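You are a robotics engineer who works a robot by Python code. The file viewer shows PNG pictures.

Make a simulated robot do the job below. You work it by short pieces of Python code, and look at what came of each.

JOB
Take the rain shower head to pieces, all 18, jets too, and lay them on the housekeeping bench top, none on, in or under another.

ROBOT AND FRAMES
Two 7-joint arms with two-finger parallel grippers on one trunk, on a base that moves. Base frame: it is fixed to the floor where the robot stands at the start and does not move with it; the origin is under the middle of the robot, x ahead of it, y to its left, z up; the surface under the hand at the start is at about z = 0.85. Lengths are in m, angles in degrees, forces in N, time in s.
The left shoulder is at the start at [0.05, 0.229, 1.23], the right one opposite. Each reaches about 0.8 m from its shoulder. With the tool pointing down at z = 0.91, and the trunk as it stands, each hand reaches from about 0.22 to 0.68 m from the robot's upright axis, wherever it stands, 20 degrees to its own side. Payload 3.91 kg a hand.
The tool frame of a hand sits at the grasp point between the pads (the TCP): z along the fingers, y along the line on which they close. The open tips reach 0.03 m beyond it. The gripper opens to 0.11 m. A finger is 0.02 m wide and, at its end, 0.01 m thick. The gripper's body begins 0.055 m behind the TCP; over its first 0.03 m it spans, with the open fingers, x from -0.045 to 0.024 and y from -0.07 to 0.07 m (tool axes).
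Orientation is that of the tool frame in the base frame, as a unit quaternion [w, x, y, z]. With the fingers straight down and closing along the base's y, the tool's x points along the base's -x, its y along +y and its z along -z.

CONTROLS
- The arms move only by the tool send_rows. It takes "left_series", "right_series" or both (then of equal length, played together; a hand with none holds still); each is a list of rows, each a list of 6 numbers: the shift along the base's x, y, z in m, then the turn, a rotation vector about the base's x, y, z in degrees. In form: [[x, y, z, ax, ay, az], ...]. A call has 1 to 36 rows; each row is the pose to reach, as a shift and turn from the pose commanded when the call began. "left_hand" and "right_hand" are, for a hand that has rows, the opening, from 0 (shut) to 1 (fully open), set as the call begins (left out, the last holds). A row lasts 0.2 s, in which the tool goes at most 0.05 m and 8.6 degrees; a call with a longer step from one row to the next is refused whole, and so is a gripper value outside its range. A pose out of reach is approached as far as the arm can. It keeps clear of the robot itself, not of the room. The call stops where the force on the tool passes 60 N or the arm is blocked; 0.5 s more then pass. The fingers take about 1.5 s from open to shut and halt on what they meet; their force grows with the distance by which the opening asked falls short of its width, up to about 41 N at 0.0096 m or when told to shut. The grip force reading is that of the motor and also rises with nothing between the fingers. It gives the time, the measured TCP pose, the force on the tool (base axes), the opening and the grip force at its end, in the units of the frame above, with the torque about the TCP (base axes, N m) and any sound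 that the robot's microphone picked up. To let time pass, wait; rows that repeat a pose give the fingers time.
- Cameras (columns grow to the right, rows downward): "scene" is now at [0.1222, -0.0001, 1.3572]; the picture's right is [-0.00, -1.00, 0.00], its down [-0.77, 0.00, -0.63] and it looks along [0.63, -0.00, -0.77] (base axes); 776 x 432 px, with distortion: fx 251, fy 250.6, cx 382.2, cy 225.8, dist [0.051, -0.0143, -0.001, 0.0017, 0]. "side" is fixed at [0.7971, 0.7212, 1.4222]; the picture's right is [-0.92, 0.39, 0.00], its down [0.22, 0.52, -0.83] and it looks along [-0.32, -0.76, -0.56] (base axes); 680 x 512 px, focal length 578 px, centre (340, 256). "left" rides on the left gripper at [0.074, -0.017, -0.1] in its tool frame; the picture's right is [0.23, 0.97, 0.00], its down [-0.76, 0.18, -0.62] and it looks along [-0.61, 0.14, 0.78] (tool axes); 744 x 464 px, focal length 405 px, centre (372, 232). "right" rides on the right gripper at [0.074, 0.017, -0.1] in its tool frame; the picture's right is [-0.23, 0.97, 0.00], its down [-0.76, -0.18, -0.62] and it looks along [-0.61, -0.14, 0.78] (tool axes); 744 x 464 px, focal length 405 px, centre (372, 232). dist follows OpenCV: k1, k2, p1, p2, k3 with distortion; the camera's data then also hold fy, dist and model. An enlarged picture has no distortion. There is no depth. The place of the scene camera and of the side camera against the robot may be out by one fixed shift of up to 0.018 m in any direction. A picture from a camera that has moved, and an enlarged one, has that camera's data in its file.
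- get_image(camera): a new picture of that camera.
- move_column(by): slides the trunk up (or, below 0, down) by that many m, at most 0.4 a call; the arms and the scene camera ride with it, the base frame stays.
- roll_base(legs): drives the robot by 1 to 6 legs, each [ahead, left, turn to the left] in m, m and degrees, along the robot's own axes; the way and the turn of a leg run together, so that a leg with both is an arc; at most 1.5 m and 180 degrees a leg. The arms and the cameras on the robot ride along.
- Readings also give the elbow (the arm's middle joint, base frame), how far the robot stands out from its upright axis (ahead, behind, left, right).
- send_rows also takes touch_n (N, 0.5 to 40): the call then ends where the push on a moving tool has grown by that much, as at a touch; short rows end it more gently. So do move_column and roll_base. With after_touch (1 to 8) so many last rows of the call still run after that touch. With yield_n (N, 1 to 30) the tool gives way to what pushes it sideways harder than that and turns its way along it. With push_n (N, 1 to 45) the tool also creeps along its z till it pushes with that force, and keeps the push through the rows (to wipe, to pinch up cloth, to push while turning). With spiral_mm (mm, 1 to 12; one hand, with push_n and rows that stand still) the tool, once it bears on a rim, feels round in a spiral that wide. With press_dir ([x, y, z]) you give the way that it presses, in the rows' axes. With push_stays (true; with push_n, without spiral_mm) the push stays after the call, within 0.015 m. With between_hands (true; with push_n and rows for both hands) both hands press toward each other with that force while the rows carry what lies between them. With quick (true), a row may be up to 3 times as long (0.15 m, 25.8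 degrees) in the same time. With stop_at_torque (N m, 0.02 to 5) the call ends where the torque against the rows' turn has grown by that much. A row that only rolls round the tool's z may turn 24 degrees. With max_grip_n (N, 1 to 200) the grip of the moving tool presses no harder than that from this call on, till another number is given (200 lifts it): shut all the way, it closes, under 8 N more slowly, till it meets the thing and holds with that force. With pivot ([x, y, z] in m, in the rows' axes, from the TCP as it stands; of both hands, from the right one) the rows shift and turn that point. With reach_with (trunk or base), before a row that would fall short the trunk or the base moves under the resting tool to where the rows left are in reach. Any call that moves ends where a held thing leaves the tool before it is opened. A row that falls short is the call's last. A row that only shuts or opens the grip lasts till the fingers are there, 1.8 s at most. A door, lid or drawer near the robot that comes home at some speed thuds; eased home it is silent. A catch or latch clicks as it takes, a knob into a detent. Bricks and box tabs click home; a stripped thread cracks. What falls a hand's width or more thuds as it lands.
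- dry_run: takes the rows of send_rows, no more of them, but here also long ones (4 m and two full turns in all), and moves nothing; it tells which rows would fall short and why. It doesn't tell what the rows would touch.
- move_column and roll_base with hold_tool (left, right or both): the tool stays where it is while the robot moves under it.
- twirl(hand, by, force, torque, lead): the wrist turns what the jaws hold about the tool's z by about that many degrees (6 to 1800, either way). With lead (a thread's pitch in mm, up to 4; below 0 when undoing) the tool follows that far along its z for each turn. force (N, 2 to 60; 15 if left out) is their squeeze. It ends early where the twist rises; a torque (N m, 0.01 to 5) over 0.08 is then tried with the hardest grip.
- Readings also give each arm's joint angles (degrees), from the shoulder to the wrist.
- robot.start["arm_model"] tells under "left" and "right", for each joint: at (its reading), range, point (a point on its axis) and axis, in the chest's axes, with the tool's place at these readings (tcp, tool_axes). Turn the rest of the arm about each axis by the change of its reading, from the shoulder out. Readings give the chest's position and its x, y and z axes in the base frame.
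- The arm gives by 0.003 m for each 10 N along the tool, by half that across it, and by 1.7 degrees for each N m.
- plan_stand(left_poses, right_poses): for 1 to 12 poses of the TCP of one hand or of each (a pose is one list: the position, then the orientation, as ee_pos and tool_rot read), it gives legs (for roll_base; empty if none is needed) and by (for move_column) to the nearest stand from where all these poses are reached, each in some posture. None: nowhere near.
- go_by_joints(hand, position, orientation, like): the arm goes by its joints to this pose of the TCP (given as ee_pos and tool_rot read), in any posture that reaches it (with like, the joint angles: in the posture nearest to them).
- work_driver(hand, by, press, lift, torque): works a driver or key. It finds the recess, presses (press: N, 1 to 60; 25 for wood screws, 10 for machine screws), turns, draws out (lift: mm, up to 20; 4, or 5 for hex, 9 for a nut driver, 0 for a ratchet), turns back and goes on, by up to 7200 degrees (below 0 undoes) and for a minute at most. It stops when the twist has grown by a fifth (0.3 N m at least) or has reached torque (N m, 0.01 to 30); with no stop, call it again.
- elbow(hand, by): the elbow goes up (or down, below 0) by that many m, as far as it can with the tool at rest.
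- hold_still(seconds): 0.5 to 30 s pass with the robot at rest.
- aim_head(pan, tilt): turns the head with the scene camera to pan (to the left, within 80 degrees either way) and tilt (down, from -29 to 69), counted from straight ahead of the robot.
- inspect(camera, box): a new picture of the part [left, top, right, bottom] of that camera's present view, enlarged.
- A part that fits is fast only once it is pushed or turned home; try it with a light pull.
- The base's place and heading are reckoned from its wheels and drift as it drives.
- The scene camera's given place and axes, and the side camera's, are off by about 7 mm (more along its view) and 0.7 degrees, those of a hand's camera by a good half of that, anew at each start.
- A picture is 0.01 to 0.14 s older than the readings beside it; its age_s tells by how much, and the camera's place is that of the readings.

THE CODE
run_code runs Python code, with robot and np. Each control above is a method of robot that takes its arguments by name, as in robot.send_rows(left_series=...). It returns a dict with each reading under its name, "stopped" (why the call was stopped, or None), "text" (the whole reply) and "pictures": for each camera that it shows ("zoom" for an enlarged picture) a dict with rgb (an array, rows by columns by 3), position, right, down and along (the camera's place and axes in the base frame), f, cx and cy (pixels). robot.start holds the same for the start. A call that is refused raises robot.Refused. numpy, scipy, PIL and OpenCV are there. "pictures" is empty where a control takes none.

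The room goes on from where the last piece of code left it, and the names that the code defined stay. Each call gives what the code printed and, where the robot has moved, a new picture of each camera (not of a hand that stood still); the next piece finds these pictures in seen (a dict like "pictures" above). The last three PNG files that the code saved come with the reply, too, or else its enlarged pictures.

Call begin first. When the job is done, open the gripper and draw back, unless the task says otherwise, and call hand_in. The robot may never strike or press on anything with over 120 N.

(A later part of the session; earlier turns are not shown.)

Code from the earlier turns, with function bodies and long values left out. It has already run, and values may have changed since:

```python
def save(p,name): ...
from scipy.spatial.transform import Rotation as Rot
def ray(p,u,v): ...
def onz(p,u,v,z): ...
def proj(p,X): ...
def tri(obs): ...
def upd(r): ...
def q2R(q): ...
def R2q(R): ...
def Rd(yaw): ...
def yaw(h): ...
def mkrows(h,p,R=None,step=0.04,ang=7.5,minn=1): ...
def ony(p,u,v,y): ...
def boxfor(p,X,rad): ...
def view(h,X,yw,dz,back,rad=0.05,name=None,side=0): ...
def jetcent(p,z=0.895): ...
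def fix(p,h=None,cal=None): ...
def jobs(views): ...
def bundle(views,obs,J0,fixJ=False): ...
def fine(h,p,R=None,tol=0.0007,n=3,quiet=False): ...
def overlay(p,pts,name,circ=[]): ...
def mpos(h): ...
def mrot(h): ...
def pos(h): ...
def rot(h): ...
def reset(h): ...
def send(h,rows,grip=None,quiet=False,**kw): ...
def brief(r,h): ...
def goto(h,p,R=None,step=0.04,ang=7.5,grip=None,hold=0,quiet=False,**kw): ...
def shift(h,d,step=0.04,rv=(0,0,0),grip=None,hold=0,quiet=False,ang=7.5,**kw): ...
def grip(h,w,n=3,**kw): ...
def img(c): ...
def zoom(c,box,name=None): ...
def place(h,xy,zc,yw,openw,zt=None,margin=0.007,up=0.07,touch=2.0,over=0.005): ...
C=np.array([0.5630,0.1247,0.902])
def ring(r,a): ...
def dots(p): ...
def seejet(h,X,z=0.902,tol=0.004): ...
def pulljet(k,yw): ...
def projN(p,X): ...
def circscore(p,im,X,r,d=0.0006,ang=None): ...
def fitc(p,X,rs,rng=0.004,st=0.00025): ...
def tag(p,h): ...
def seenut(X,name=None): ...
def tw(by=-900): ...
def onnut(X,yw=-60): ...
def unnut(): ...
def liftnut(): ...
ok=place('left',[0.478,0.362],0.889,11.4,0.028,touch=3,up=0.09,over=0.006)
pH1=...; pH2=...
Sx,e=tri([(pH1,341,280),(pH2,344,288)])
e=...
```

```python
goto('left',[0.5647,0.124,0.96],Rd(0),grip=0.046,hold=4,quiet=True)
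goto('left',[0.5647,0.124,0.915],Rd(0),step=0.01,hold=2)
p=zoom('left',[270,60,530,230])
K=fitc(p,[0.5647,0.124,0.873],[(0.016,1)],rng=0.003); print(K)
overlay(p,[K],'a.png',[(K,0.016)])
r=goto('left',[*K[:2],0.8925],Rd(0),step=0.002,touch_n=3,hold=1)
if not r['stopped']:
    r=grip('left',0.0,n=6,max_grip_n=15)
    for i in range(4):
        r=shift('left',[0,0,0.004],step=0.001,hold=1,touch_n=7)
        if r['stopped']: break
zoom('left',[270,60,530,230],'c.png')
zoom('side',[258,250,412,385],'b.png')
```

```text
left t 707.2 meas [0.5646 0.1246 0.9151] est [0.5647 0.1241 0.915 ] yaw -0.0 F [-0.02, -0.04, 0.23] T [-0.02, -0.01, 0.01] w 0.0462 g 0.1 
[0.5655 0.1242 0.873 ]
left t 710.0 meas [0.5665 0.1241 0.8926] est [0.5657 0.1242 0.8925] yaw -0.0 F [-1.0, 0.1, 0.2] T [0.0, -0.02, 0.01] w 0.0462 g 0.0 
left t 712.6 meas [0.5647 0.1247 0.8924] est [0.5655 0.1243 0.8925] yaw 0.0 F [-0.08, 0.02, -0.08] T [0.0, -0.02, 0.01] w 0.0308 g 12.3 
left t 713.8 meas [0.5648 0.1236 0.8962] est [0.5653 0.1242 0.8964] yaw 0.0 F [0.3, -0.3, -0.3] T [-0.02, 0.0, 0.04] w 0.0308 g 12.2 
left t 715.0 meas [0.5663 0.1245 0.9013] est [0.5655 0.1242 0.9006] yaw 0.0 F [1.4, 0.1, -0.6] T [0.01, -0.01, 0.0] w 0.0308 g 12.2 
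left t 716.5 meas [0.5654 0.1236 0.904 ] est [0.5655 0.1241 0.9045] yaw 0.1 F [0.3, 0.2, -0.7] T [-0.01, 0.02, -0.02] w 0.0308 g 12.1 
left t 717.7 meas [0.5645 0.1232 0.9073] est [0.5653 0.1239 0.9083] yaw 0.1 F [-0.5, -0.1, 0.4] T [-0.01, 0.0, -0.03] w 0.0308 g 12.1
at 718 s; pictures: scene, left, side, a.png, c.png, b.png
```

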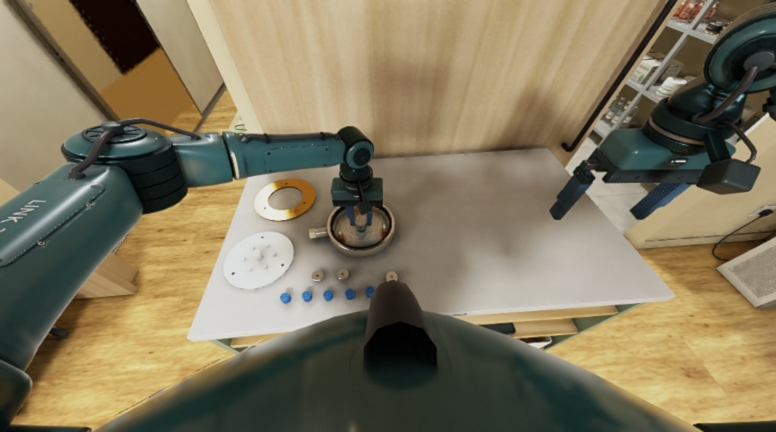

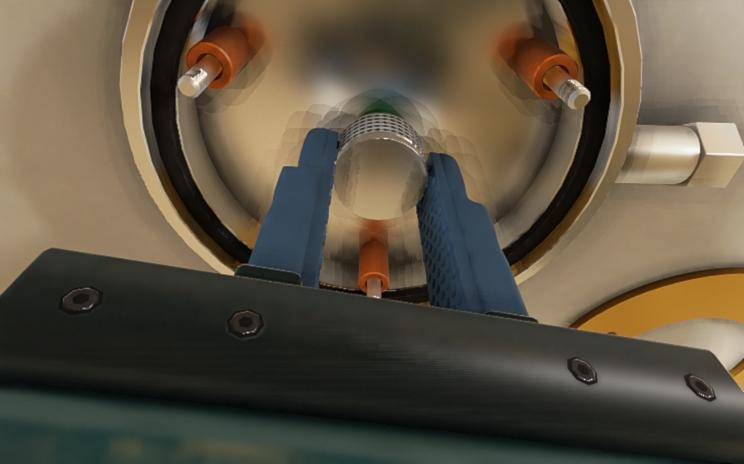

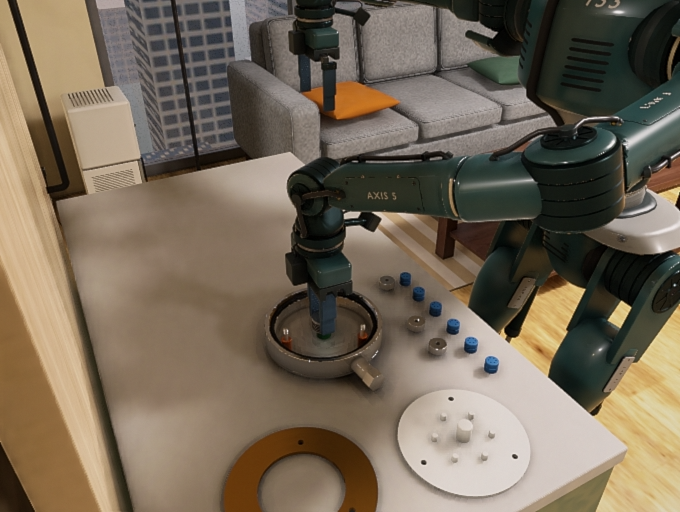

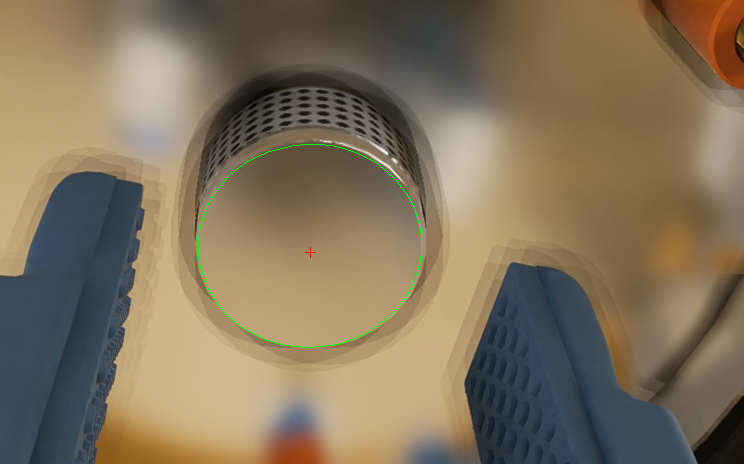

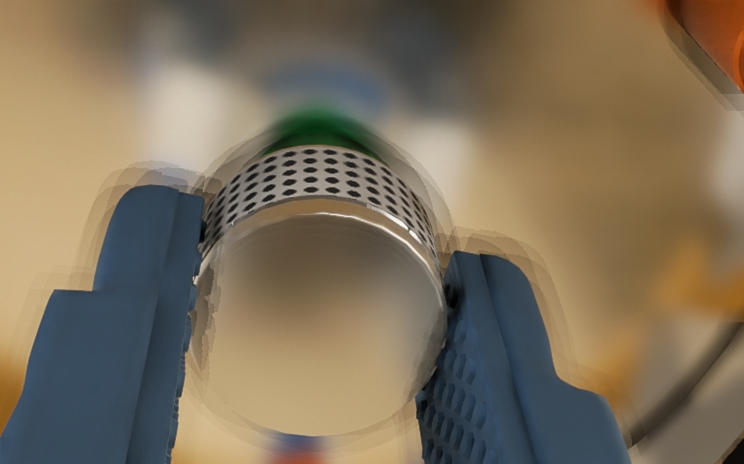

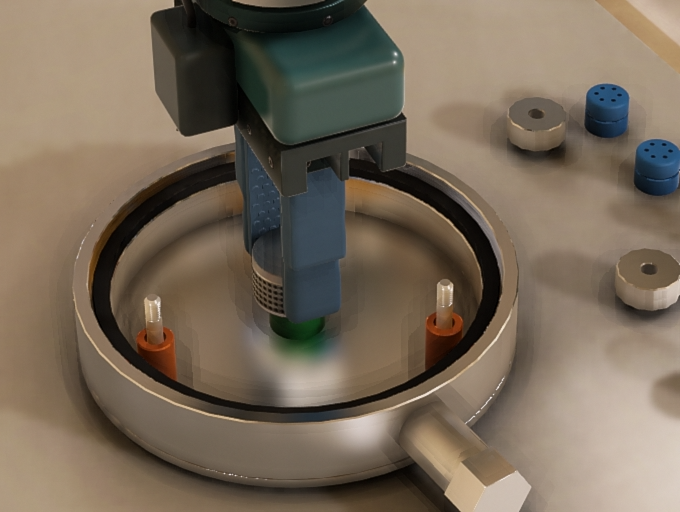

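```python
r=shift('left',[0,0,0.055],step=0.01,hold=1)
zoom('side',[258,240,412,385],'b.png')
print(robot.dry_run(left_series=mkrows('left',[0.445,-0.025,0.885],Rd(0)))['text'])
ok=place('left',[0.445,-0.025],0.888,0,0.044,touch=2.5,up=0.085,over=0.007)
zoom('left',[220,0,620,260],'c.png')
if ok:
    goto('left',[0.545,0.124,0.965],Rd(0),grip=0.05,hold=2,quiet=True)
    goto('left',[0.555,0.124,0.93],Rd(0),step=0.01,hold=2)
    pG=zoom('left',[300,80,460,200],'a.png')
```

```text
left t 719.3 meas [0.565  0.1247 0.9625] est [0.5652 0.1241 0.9631] yaw 0.1 F [-0.5, -0.1, -0.7] T [0.02, 0.04, -0.02] w 0.0308 g 12.2 
every row is in reach
left t 725.0 meas [ 0.4466 -0.025   0.8871] est [ 0.4466 -0.025   0.8871] yaw -0.2 F [-0.1, 0.3, 0.2] T [0.01, 0.03, -0.01] w 0.0308 g 12.0 STOP stopped in row 10 (left hand): the force on the tool changed by as much as was asked; the 
left t 731.3 meas [0.5543 0.124  0.9288] est [0.5549 0.124  0.9298] yaw 0.0 F [0.44, -0.04, -0.87] T [0.03, -0.02, -0.01] w 0.0502 g 0.2
at 731 s; pictures: scene, left, side, b.png, c.png, a.png
```

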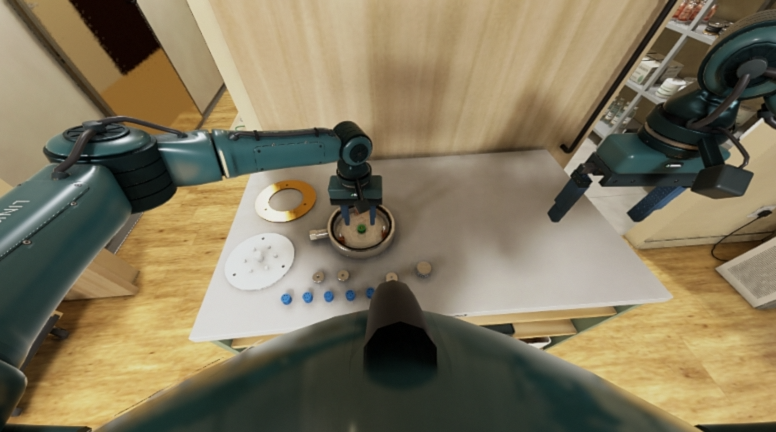

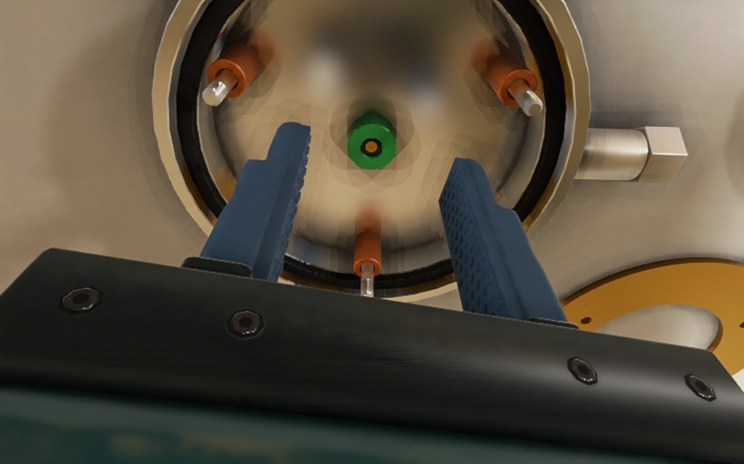

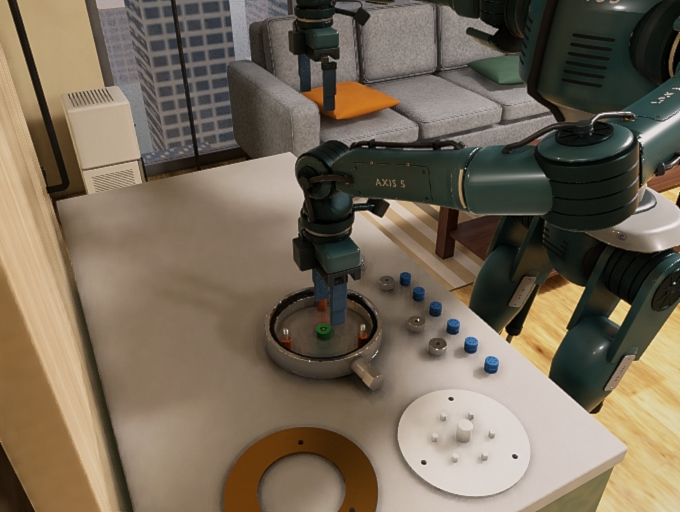

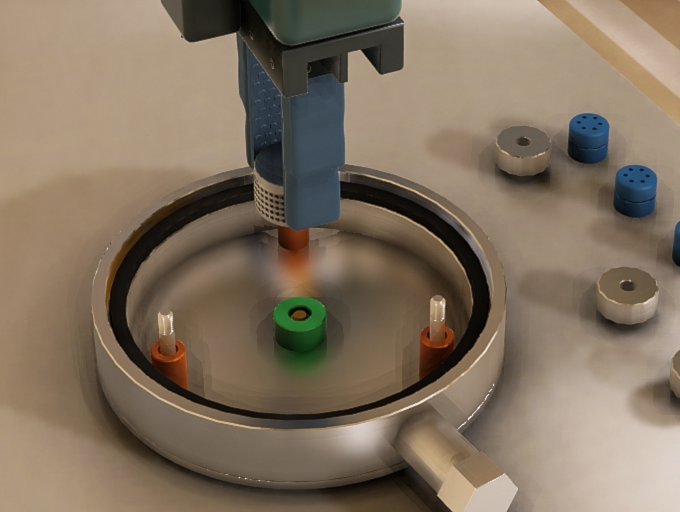

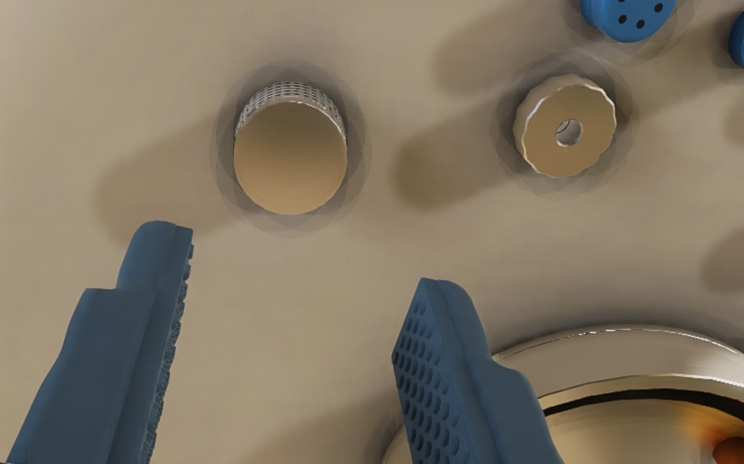

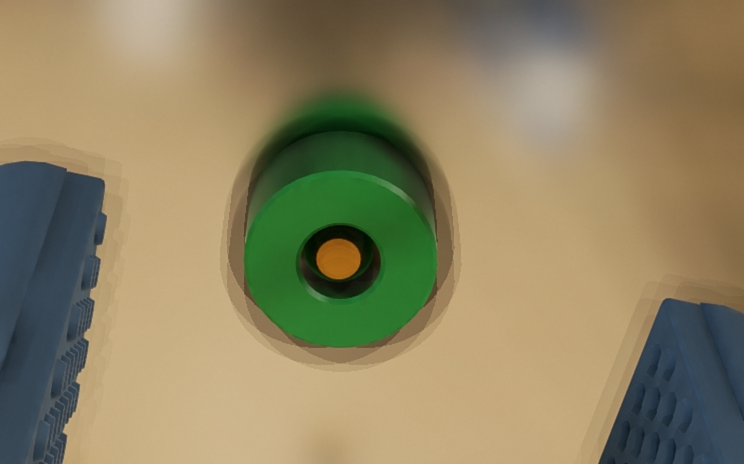

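```python
for z in (0.864,0.867,0.87): print(onz(pG,341,258,z),np.linalg.norm(onz(pG,245,258,z)-onz(pG,437,258,z)))
goto('left',[0.5650,0.1240,0.91],Rd(0),grip=0.034,step=0.01,hold=3)
r=goto('left',[0.5650,0.1240,0.8885],Rd(0),step=0.002,touch_n=3,hold=1)
zoom('left',[270,60,530,230],'a.png')
if not r['stopped']:
    r=grip('left',0.0,n=6,max_grip_n=15)
    for i in range(4):
        r=shift('left',[0,0,0.004],step=0.001,hold=1,touch_n=7)
        if r['stopped']: break
    if not r['stopped']: r=shift('left',[0,0,0.055],step=0.01,hold=1)
zoom('left',[220,0,620,260],'c.png')
zoom('side',[258,240,412,385],'b.png')
```

```text
[0.5652 0.1238 0.864 ] 0.022602553465894182
[0.5638 0.1234 0.867 ] 0.022200598816564398
[0.5623 0.1231 0.87  ] 0.021798644167234607
left t 732.6 meas [0.5653 0.1247 0.9086] est [0.5651 0.1241 0.9097] yaw 0.0 F [0.56, 0.09, -0.49] T [-0.01, 0.0, 0.03] w 0.034 g 0.1 
left t 735.2 meas [0.5639 0.1239 0.8876] est [0.5648 0.124  0.8883] yaw 0.0 F [-0.2, 0.5, 0.6] T [0.0, 0.03, -0.01] w 0.034 g 0.1 
left t 737.8 meas [0.5639 0.1239 0.8876] est [0.5646 0.124  0.8882] yaw 0.0 F [0.24, -0.02, -0.11] T [0.0, 0.01, 0.0] w 0.0209 g 12.2 
left t 739.0 meas [0.5645 0.125  0.8906] est [0.5646 0.1242 0.8919] yaw 0.1 F [-1.8, -0.3, -0.7] T [-0.03, 0.03, 0.0] w 0.0209 g 12.2 
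left t 740.2 meas [0.5637 0.1242 0.8957] est [0.5644 0.1242 0.8958] yaw 0.1 F [-0.6, -1.5, -0.9] T [0.02, 0.01, -0.01] w 0.0209 g 12.4 
left t 741.4 meas [0.5647 0.125  0.9   ] est [0.5645 0.1243 0.8999] yaw 0.1 F [0.4, 0.0, -0.6] T [0.02, -0.04, 0.01] w 0.0209 g 12.5 
left t 742.6 meas [0.5652 0.1247 0.9041] est [0.5646 0.1244 0.9039] yaw 0.1 F [0.7, 0.4, 0.2] T [0.0, -0.01, -0.01] w 0.0209 g 12.8 
left t 744.3 meas [0.5639 0.1232 0.9592] est [0.5645 0.1242 0.959 ] yaw 0.1 F [0.1, 0.0, -0.2] T [0.03, -0.01, 0.01] w 0.0209 g 12.3
at 744 s; pictures: scene, left, side, a.png, c.png, b.png
```

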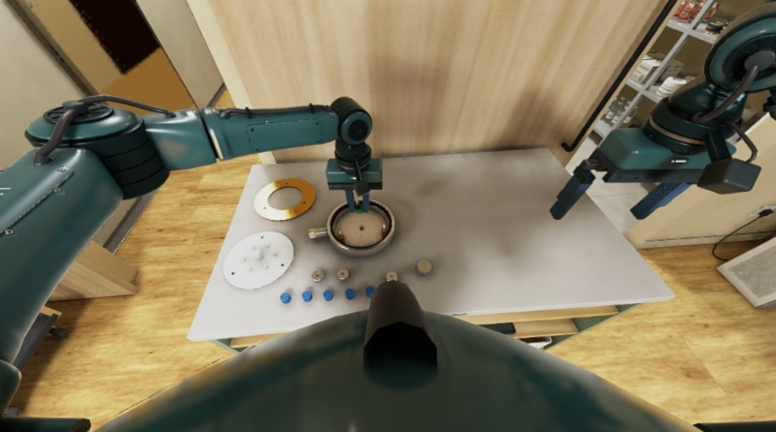

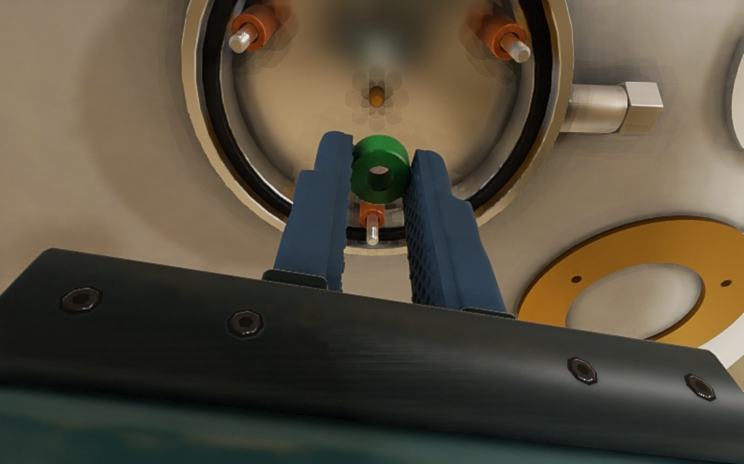

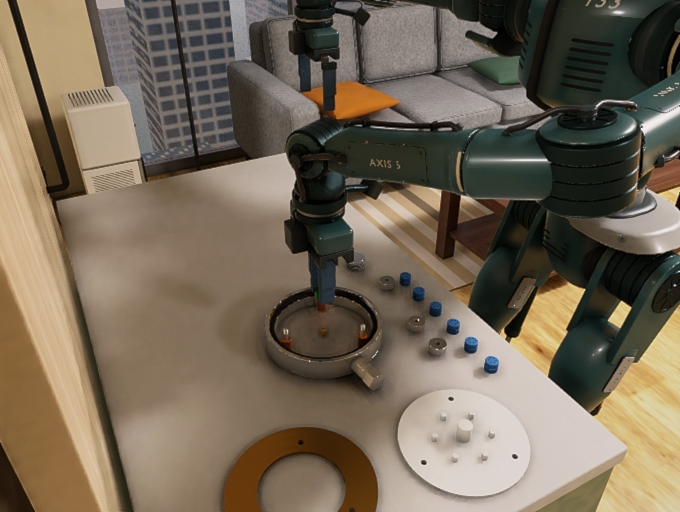

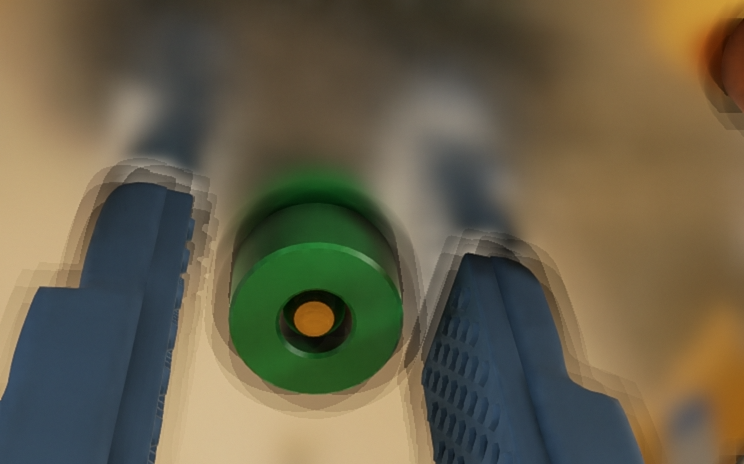

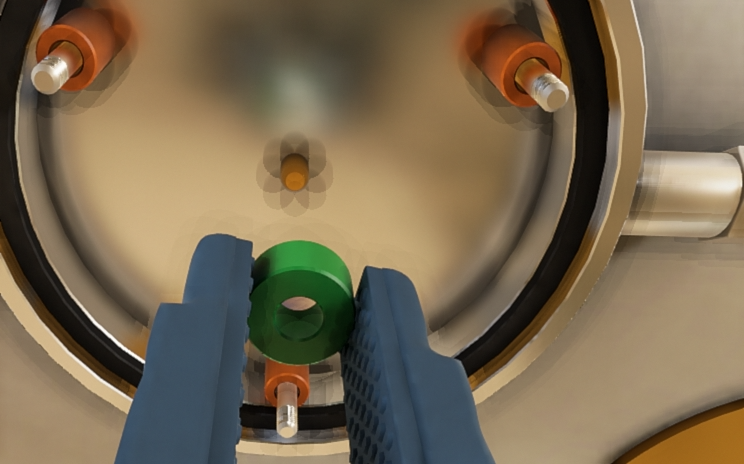

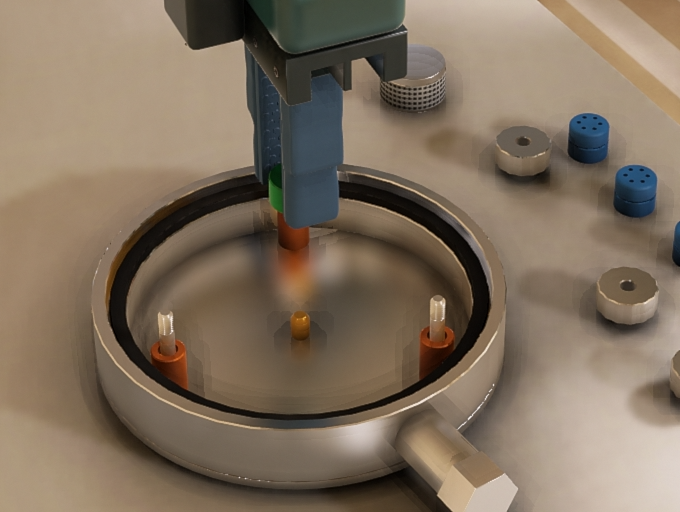

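```python
print(robot.dry_run(left_series=mkrows('left',[0.41,-0.075,0.882],Rd(0)))['text'])
ok=place('left',[0.41,-0.075],0.8825,0,0.033,touch=2.5,up=0.085,over=0.006)
zoom('left',[220,0,620,260],'c.png')
C[:2]=[0.5646,0.124]
def oversleeve(a,yw):
    X=ring(0.063,a); X[2]=0.878
    G=ring(0.057,a)
    goto('left',[*G[:2],0.965],Rd(yw),grip=0.021,hold=3,quiet=True)
    goto('left',[*G[:2],0.932],Rd(yw),step=0.01,hold=2,quiet=True)
    p=zoom('left',[270,60,530,230])
    K=fitc(p,X,[(0.007,1)],rng=0.003); print('sleeve',K,X)
    overlay(p,[K],'a.png',[(K,0.007)])
    return K
if ok: K=oversleeve(11.2,11.2)
```

```text
every row is in reach
left t 750.3 meas [ 0.4103 -0.0758  0.8815] est [ 0.4103 -0.0758  0.8815] yaw 0.1 F [0.4, 0.0, -0.5] T [-0.01, -0.03, 0.03] w 0.0209 g 12.0 STOP stopped in row 10 (left hand): the force on the tool changed by as much as was asked; the 
sleeve [0.6259 0.1355 0.878 ] [0.6264 0.1362 0.878 ]
at 757 s; pictures: scene, left, side, c.png, a.png
```

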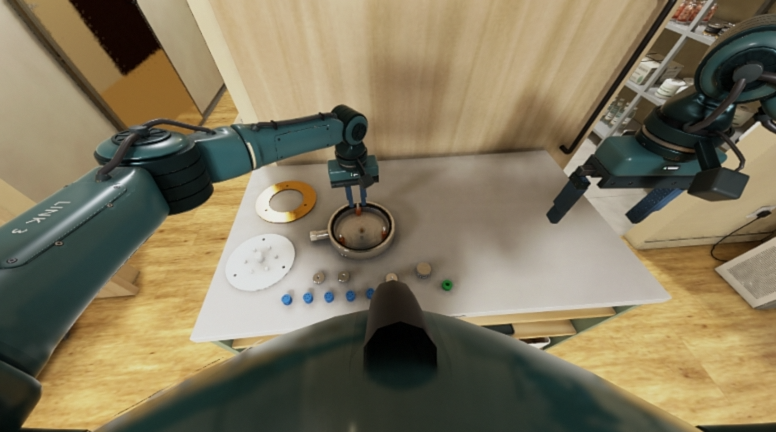

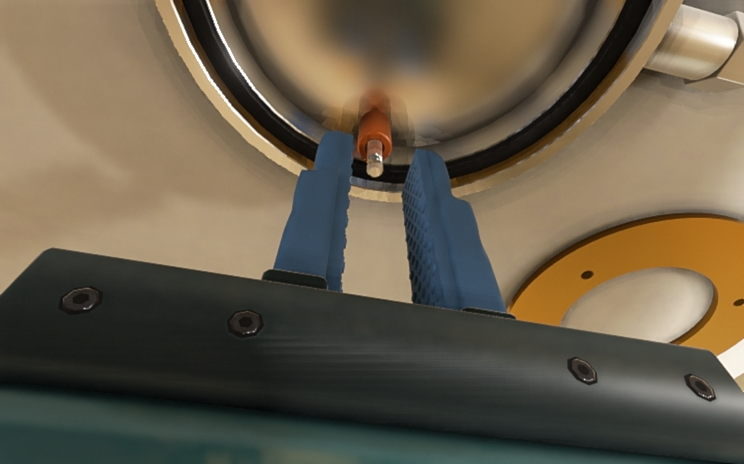

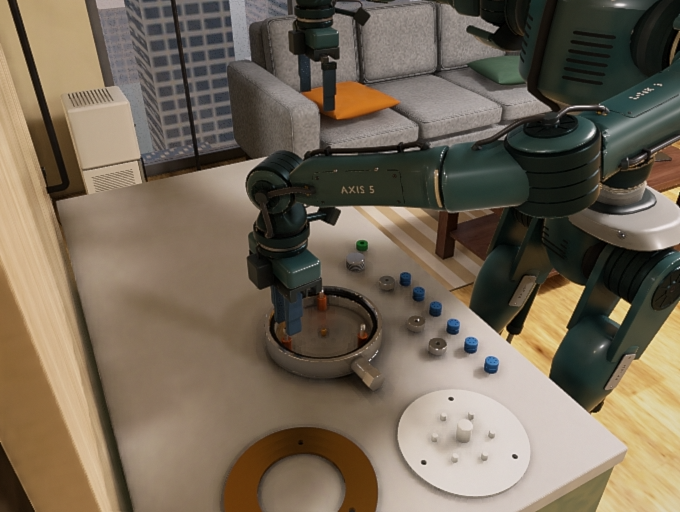

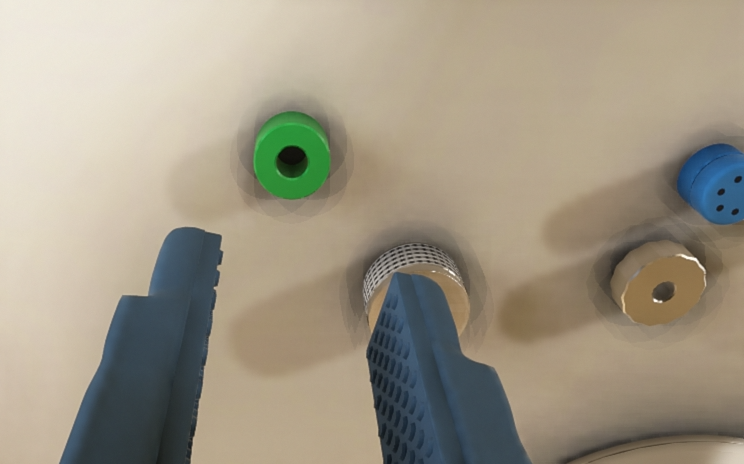

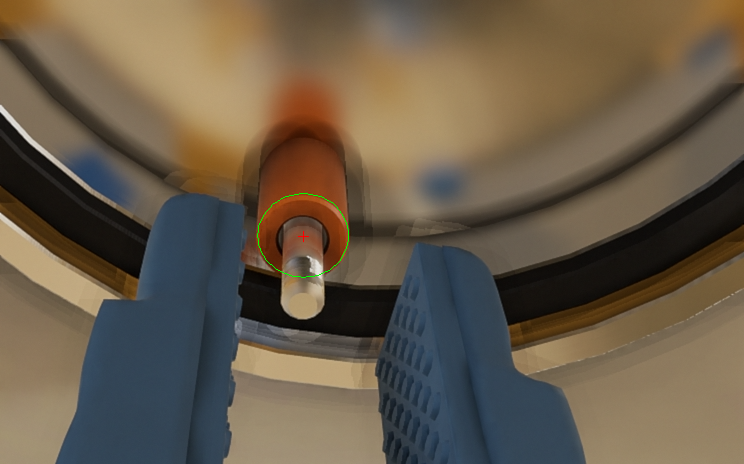

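```python
def takesleeve(K,a):
    u=np.array([np.cos(np.radians(a)),np.sin(np.radians(a))])
    G=K[:2]-0.006*u
    goto('left',[*G,0.93],hold=1,quiet=True)
    r=goto('left',[*G,0.898],step=0.002,touch_n=3,hold=1)
    if r['stopped']: return False
    r=grip('left',0.0,n=6,max_grip_n=14)
    zoom('left',[270,60,530,230],'a.png')
    if not 0.011<r['left_width']<0.016: return False
    for i in range(3):
        r=shift('left',[0,0,0.016],step=0.002,hold=1,touch_n=6)
        if r['stopped']: return False
    r=shift('left',[0,0,0.025],step=0.01,hold=1)
    zoom('side',[248,220,412,385],'b.png')
    return r['left_width']>0.011
ok=takesleeve(K,11.2)
```

```text
left t 761.3 meas [0.6198 0.1324 0.8991] est [0.62   0.1339 0.8982] yaw 11.1 F [-0.6, 0.0, -0.5] T [-0.01, 0.01, 0.0] w 0.021 g 0.1 
left t 763.3 meas [0.6197 0.1343 0.897 ] est [0.6199 0.134  0.898 ] yaw 11.1 F [0.02, 0.93, 0.22] T [0.0, 0.0, 0.01] w 0.0132 g 12.2 
left t 765.3 meas [0.6198 0.134  0.9136] est [0.6199 0.134  0.9139] yaw 11.1 F [-0.3, 1.0, -0.1] T [0.0, 0.02, 0.0] w 0.0132 g 12.3 
left t 767.3 meas [0.6207 0.1351 0.9299] est [0.6201 0.1342 0.9299] yaw 11.1 F [1.0, -0.8, -0.9] T [0.0, -0.02, -0.01] w 0.0132 g 12.2 
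left t 769.3 meas [0.621  0.1347 0.9459] est [0.6202 0.1343 0.9459] yaw 11.1 F [0.6, -1.0, 0.4] T [0.0, -0.01, -0.02] w 0.0132 g 11.7 
left t 770.3 meas [0.6199 0.1336 0.9715] est [0.6202 0.1342 0.971 ] yaw 11.1 F [0.0, 0.2, -1.0] T [-0.03, 0.01, -0.04] w 0.0132 g 12.4
at 770 s; pictures: scene, left, side, a.png, b.png
```

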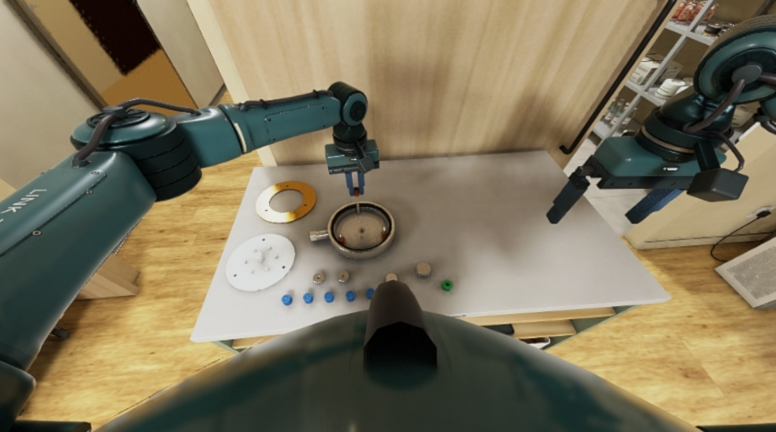

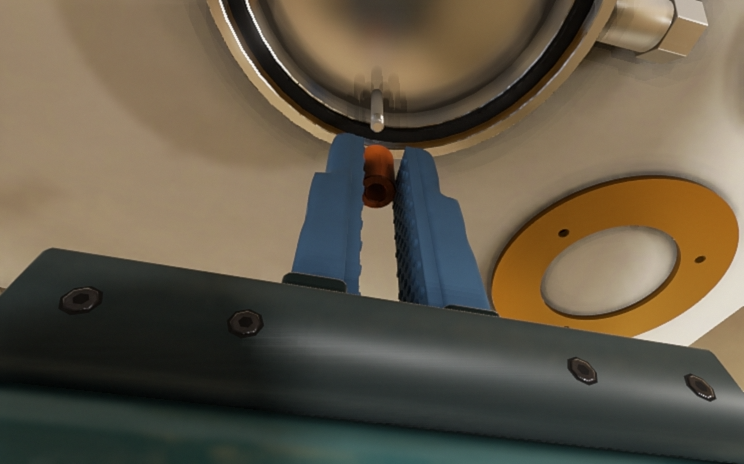

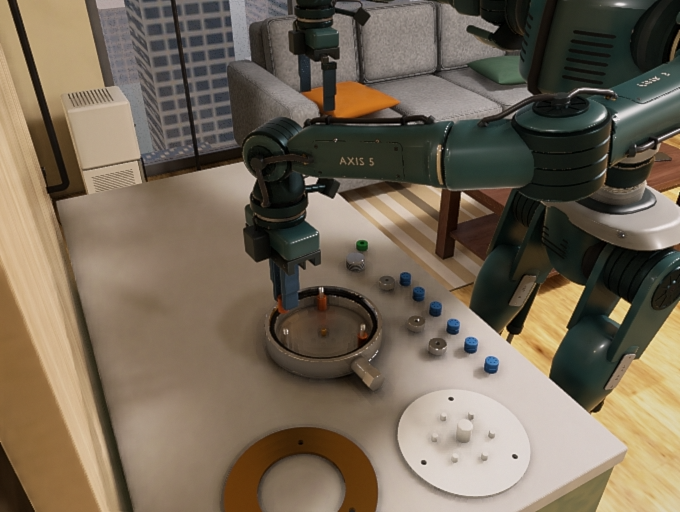

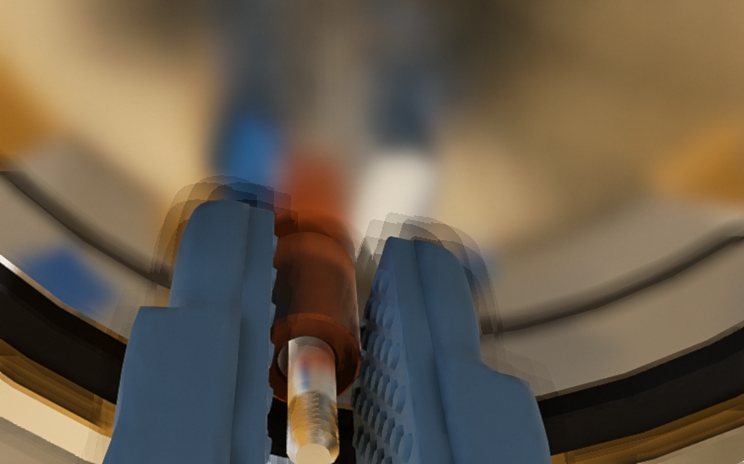

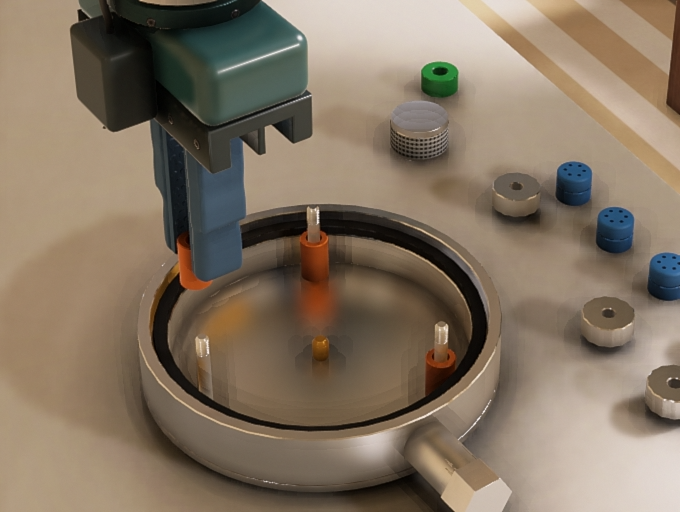

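```python
ok=place('left',[0.462,-0.095],0.8918,0,0.025,touch=2.0,up=0.08,over=0.006)
zoom('left',[220,0,620,260],'c.png')
if ok:
    K=oversleeve(131.2,-48.8)
    ok=takesleeve(K,131.2)
```

```text
left t 776.2 meas [ 0.4629 -0.0956  0.8904] est [ 0.4629 -0.0956  0.8904] yaw 0.0 F [-0.2, -0.4, 0.8] T [0.01, -0.01, -0.01] w 0.0132 g 11.8 STOP stopped in row 9 (left hand): the force on the tool changed by as much as was asked; the c
sleeve [0.5226 0.1697 0.878 ] [0.5231 0.1714 0.878 ]
left t 786.7 meas [0.5267 0.1658 0.899 ] est [0.5266 0.1653 0.8982] yaw -48.8 F [0.7, -0.7, 0.1] T [0.01, 0.0, 0.02] w 0.0208 g 0.1 
left t 788.9 meas [0.5269 0.1658 0.8989] est [0.5266 0.1654 0.8983] yaw -48.8 F [0.03, -0.02, 0.08] T [-0.01, 0.03, 0.03] w 0.0128 g 12.4 
left t 790.9 meas [0.5261 0.1652 0.9134] est [0.5265 0.1653 0.9142] yaw -48.8 F [0.4, 1.2, -0.2] T [-0.02, 0.04, 0.05] w 0.0125 g 12.4 
left t 792.9 meas [0.5257 0.1654 0.9309] est [0.5264 0.1654 0.9303] yaw -48.8 F [-0.4, 0.5, 0.3] T [-0.02, -0.01, 0.01] w 0.0125 g 12.5 
left t 794.9 meas [0.5274 0.1641 0.9465] est [0.5266 0.1651 0.9463] yaw -48.8 F [0.4, 0.3, 0.0] T [0.04, 0.03, -0.01] w 0.0125 g 12.6 
left t 795.9 meas [0.5261 0.1642 0.9723] est [0.5265 0.1649 0.9715] yaw -48.8 F [0.1, 0.4, -0.6] T [0.02, -0.01, -0.04] w 0.0125 g 12.7
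at 796 s; pictures: scene, left, side, c.png, a.png, b.png
```

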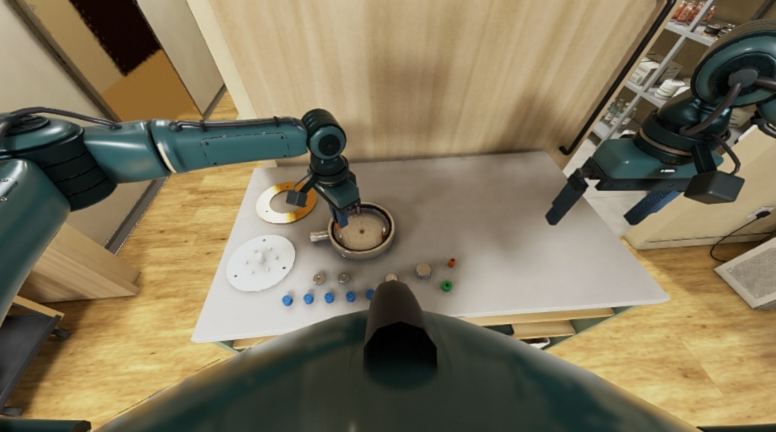

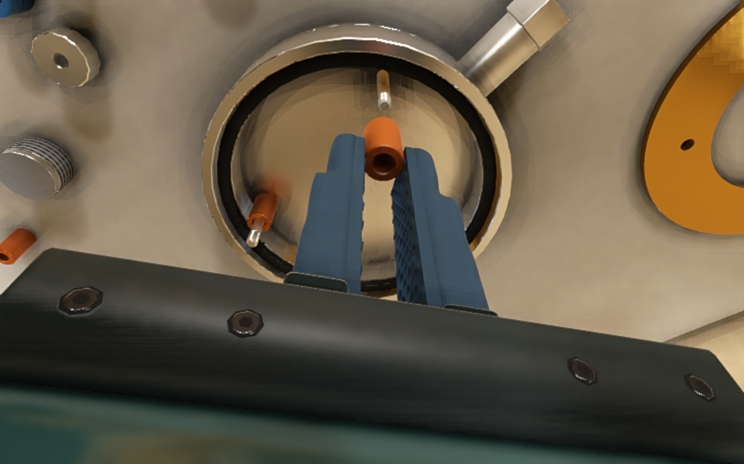

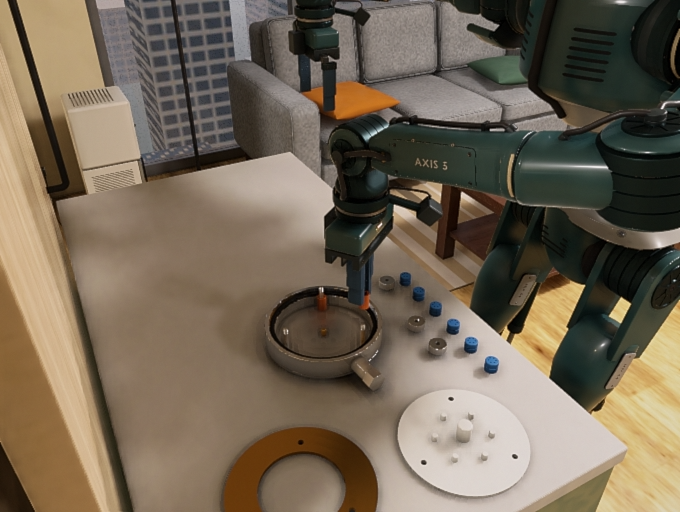

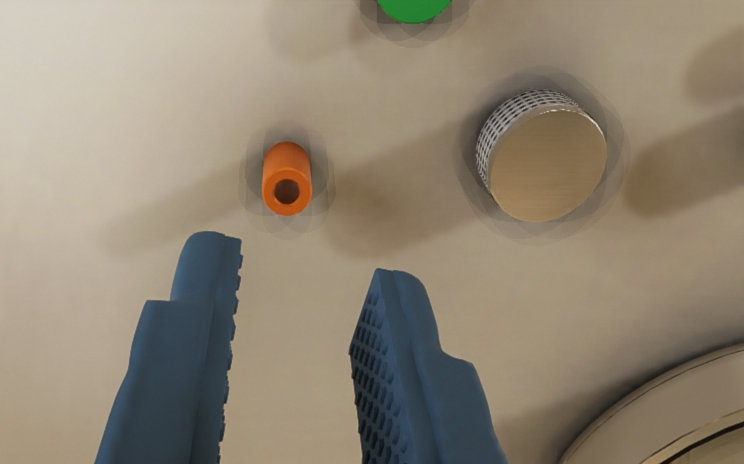

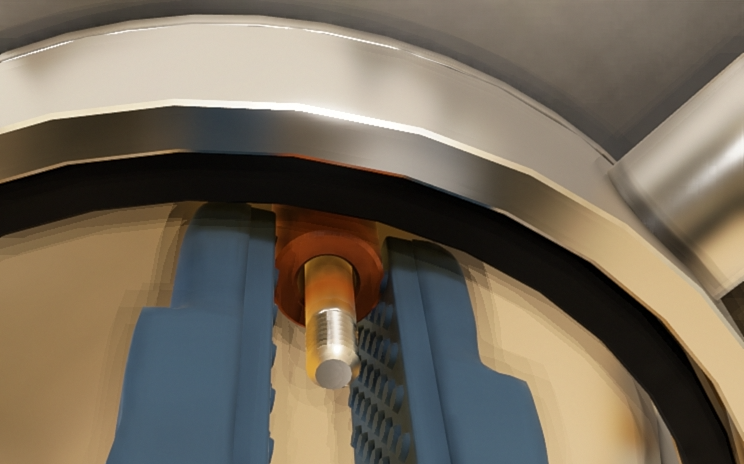

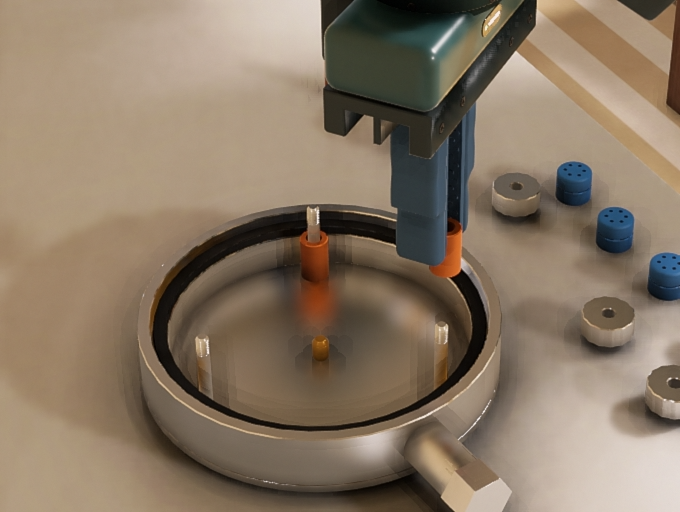

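```python
ok=place('left',[0.515,-0.085],0.8912,0,0.025,touch=2.0,up=0.08,over=0.006)
if ok:
    K=oversleeve(251.6,71.6)
    ok=takesleeve(K,251.6)
if ok:
    ok=place('left',[0.51,-0.035],0.8912,0,0.025,touch=2.0,up=0.08,over=0.006)
    zoom('left',[120,0,620,300],'c.png')
```

```text
left t 801.6 meas [ 0.5161 -0.0834  0.8914] est [ 0.5161 -0.0834  0.8914] yaw -0.3 F [1.8, 0.0, -0.4] T [-0.01, -0.02, 0.03] w 0.0125 g 12.2 STOP stopped in row 8 (left hand): the force on the tool changed by as much as was asked; the c
sleeve [0.5445 0.0652 0.878 ] [0.5447 0.0642 0.878 ]
left t 813.2 meas [0.5453 0.0706 0.8988] est [0.5461 0.0709 0.8982] yaw 71.8 F [0.4, 0.5, -0.1] T [-0.03, 0.02, -0.01] w 0.0206 g 0.1 
left t 815.6 meas [0.5452 0.0706 0.8987] est [0.546  0.0708 0.8983] yaw 71.8 F [-0.09, 0.12, -0.09] T [-0.02, 0.04, 0.03] w 0.0127 g 13.2 
left t 817.6 meas [0.5452 0.0711 0.9139] est [0.5458 0.0709 0.9142] yaw 71.9 F [0.2, -0.4, 0.1] T [-0.04, 0.01, 0.0] w 0.0127 g 13.0 
left t 819.6 meas [0.545  0.07   0.9306] est [0.5456 0.0707 0.9303] yaw 71.9 F [0.6, 0.8, -0.1] T [-0.03, 0.01, 0.02] w 0.0127 g 13.1 
left t 821.6 meas [0.5459 0.0708 0.9459] est [0.5457 0.0707 0.9462] yaw 71.9 F [-0.1, -0.7, -0.8] T [-0.01, 0.06, 0.03] w 0.0127 g 12.8 
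left t 822.6 meas [0.5446 0.0716 0.9701] est [0.5455 0.0709 0.971 ] yaw 72.0 F [0.1, -0.3, -0.2] T [0.01, 0.01, 0.03] w 0.0127 g 13.5 
left t 828.6 meas [ 0.5106 -0.035   0.8935] est [ 0.5106 -0.035   0.8935] yaw -0.1 F [0.1, 0.7, 0.8] T [-0.03, 0.02, 0.03] w 0.0127 g 13.3 STOP stopped in row 8 (left hand): the force on the tool changed by as much as was asked; the c
at 832 s; pictures: scene, left, side, a.png, b.png, c.png
```

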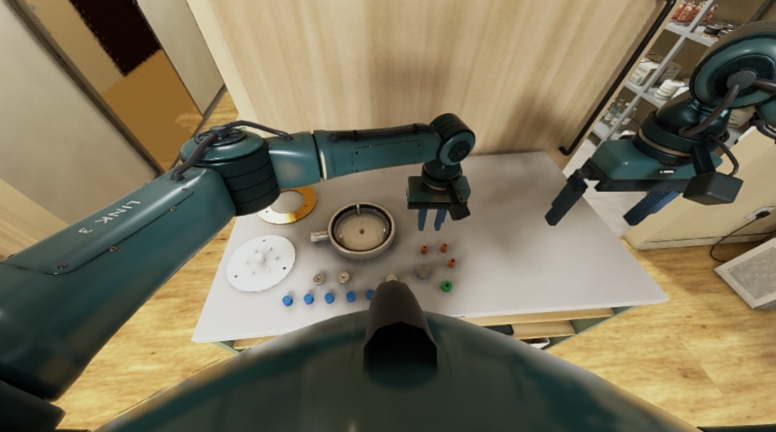

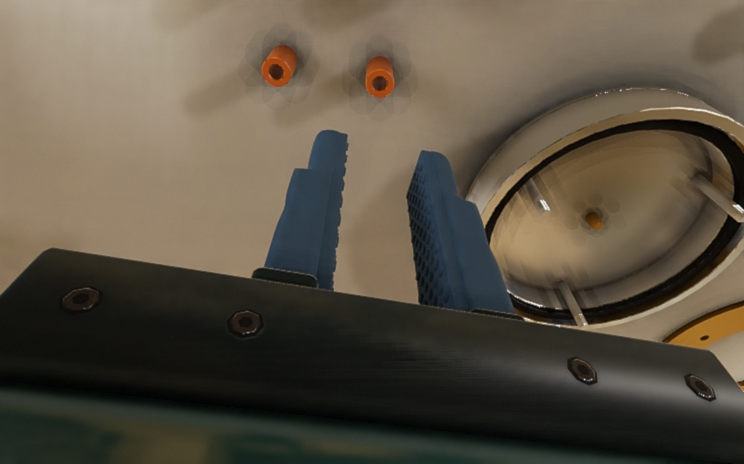

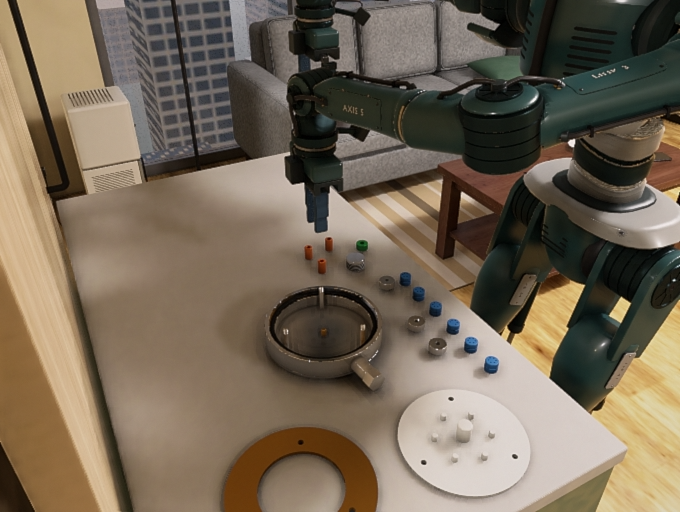

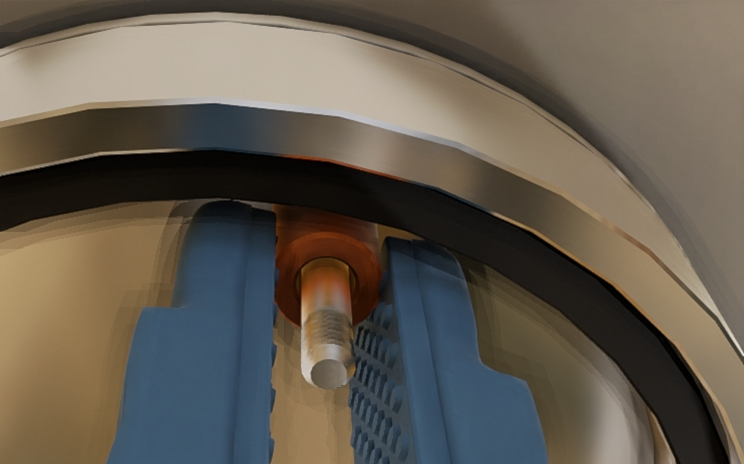

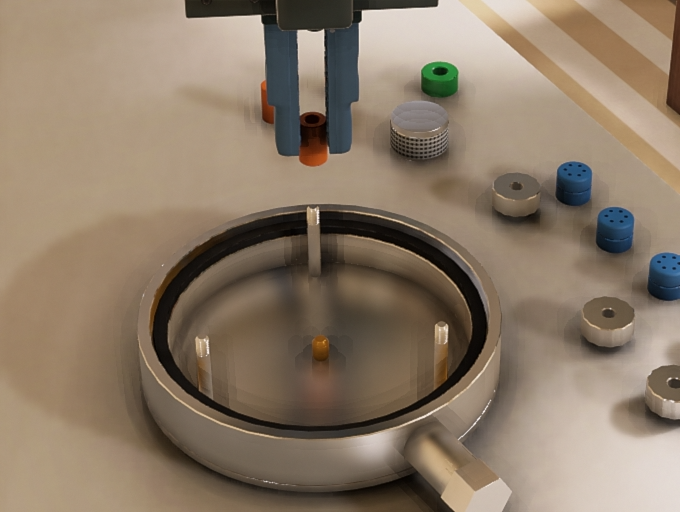

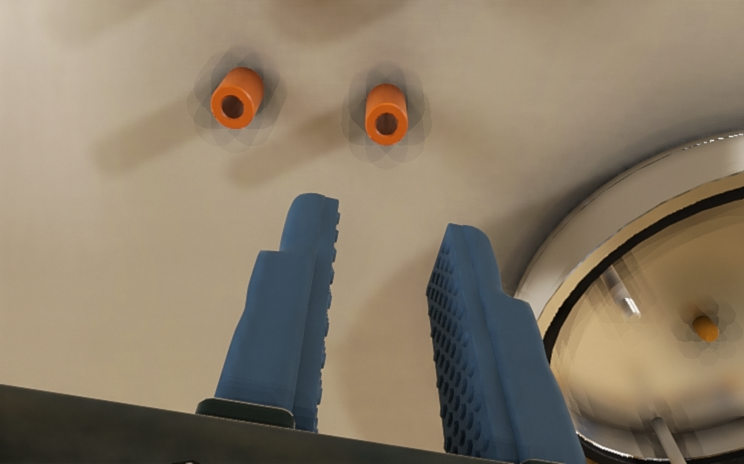

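```python
goto('left',[0.55,0.124,0.98],Rd(0),grip=0.11,hold=4,quiet=True)
Rt=Rot.from_euler('y',-40,degrees=True)*Rd(0)
print(Rt.apply([0,0,1]))
t=robot.dry_run(left_series=mkrows('left',[0.565,0.124,0.94],Rt))['text']; print(t)
if t.startswith('every'):
    goto('left',[0.565,0.124,0.975],Rt,hold=1,quiet=True)
    goto('left',[0.565,0.124,0.94],Rt,step=0.01,hold=2)
    pT=img('left')
    u,v=proj(pT,[0.638,0.124,0.878]); print(u,v)
    pT1=zoom('left',[u-150,max(0,v-95),u+150,v+95],'a.png')
    pT2=zoom('left',[u-62,v-39,u+62,v+39],'b.png')
```

```text
[ 0.6428  0.     -0.766 ]
every row is in reach
left t 836.8 meas [0.565  0.1236 0.941 ] est [0.565  0.1239 0.9402] yaw 0.0 F [0.7, 0.14, 0.14] T [0.04, -0.02, 0.0] w 0.11 g 0.1 
369.2164779109003 129.10932207063274
at 837 s; pictures: scene, left, side, a.png, b.png
```

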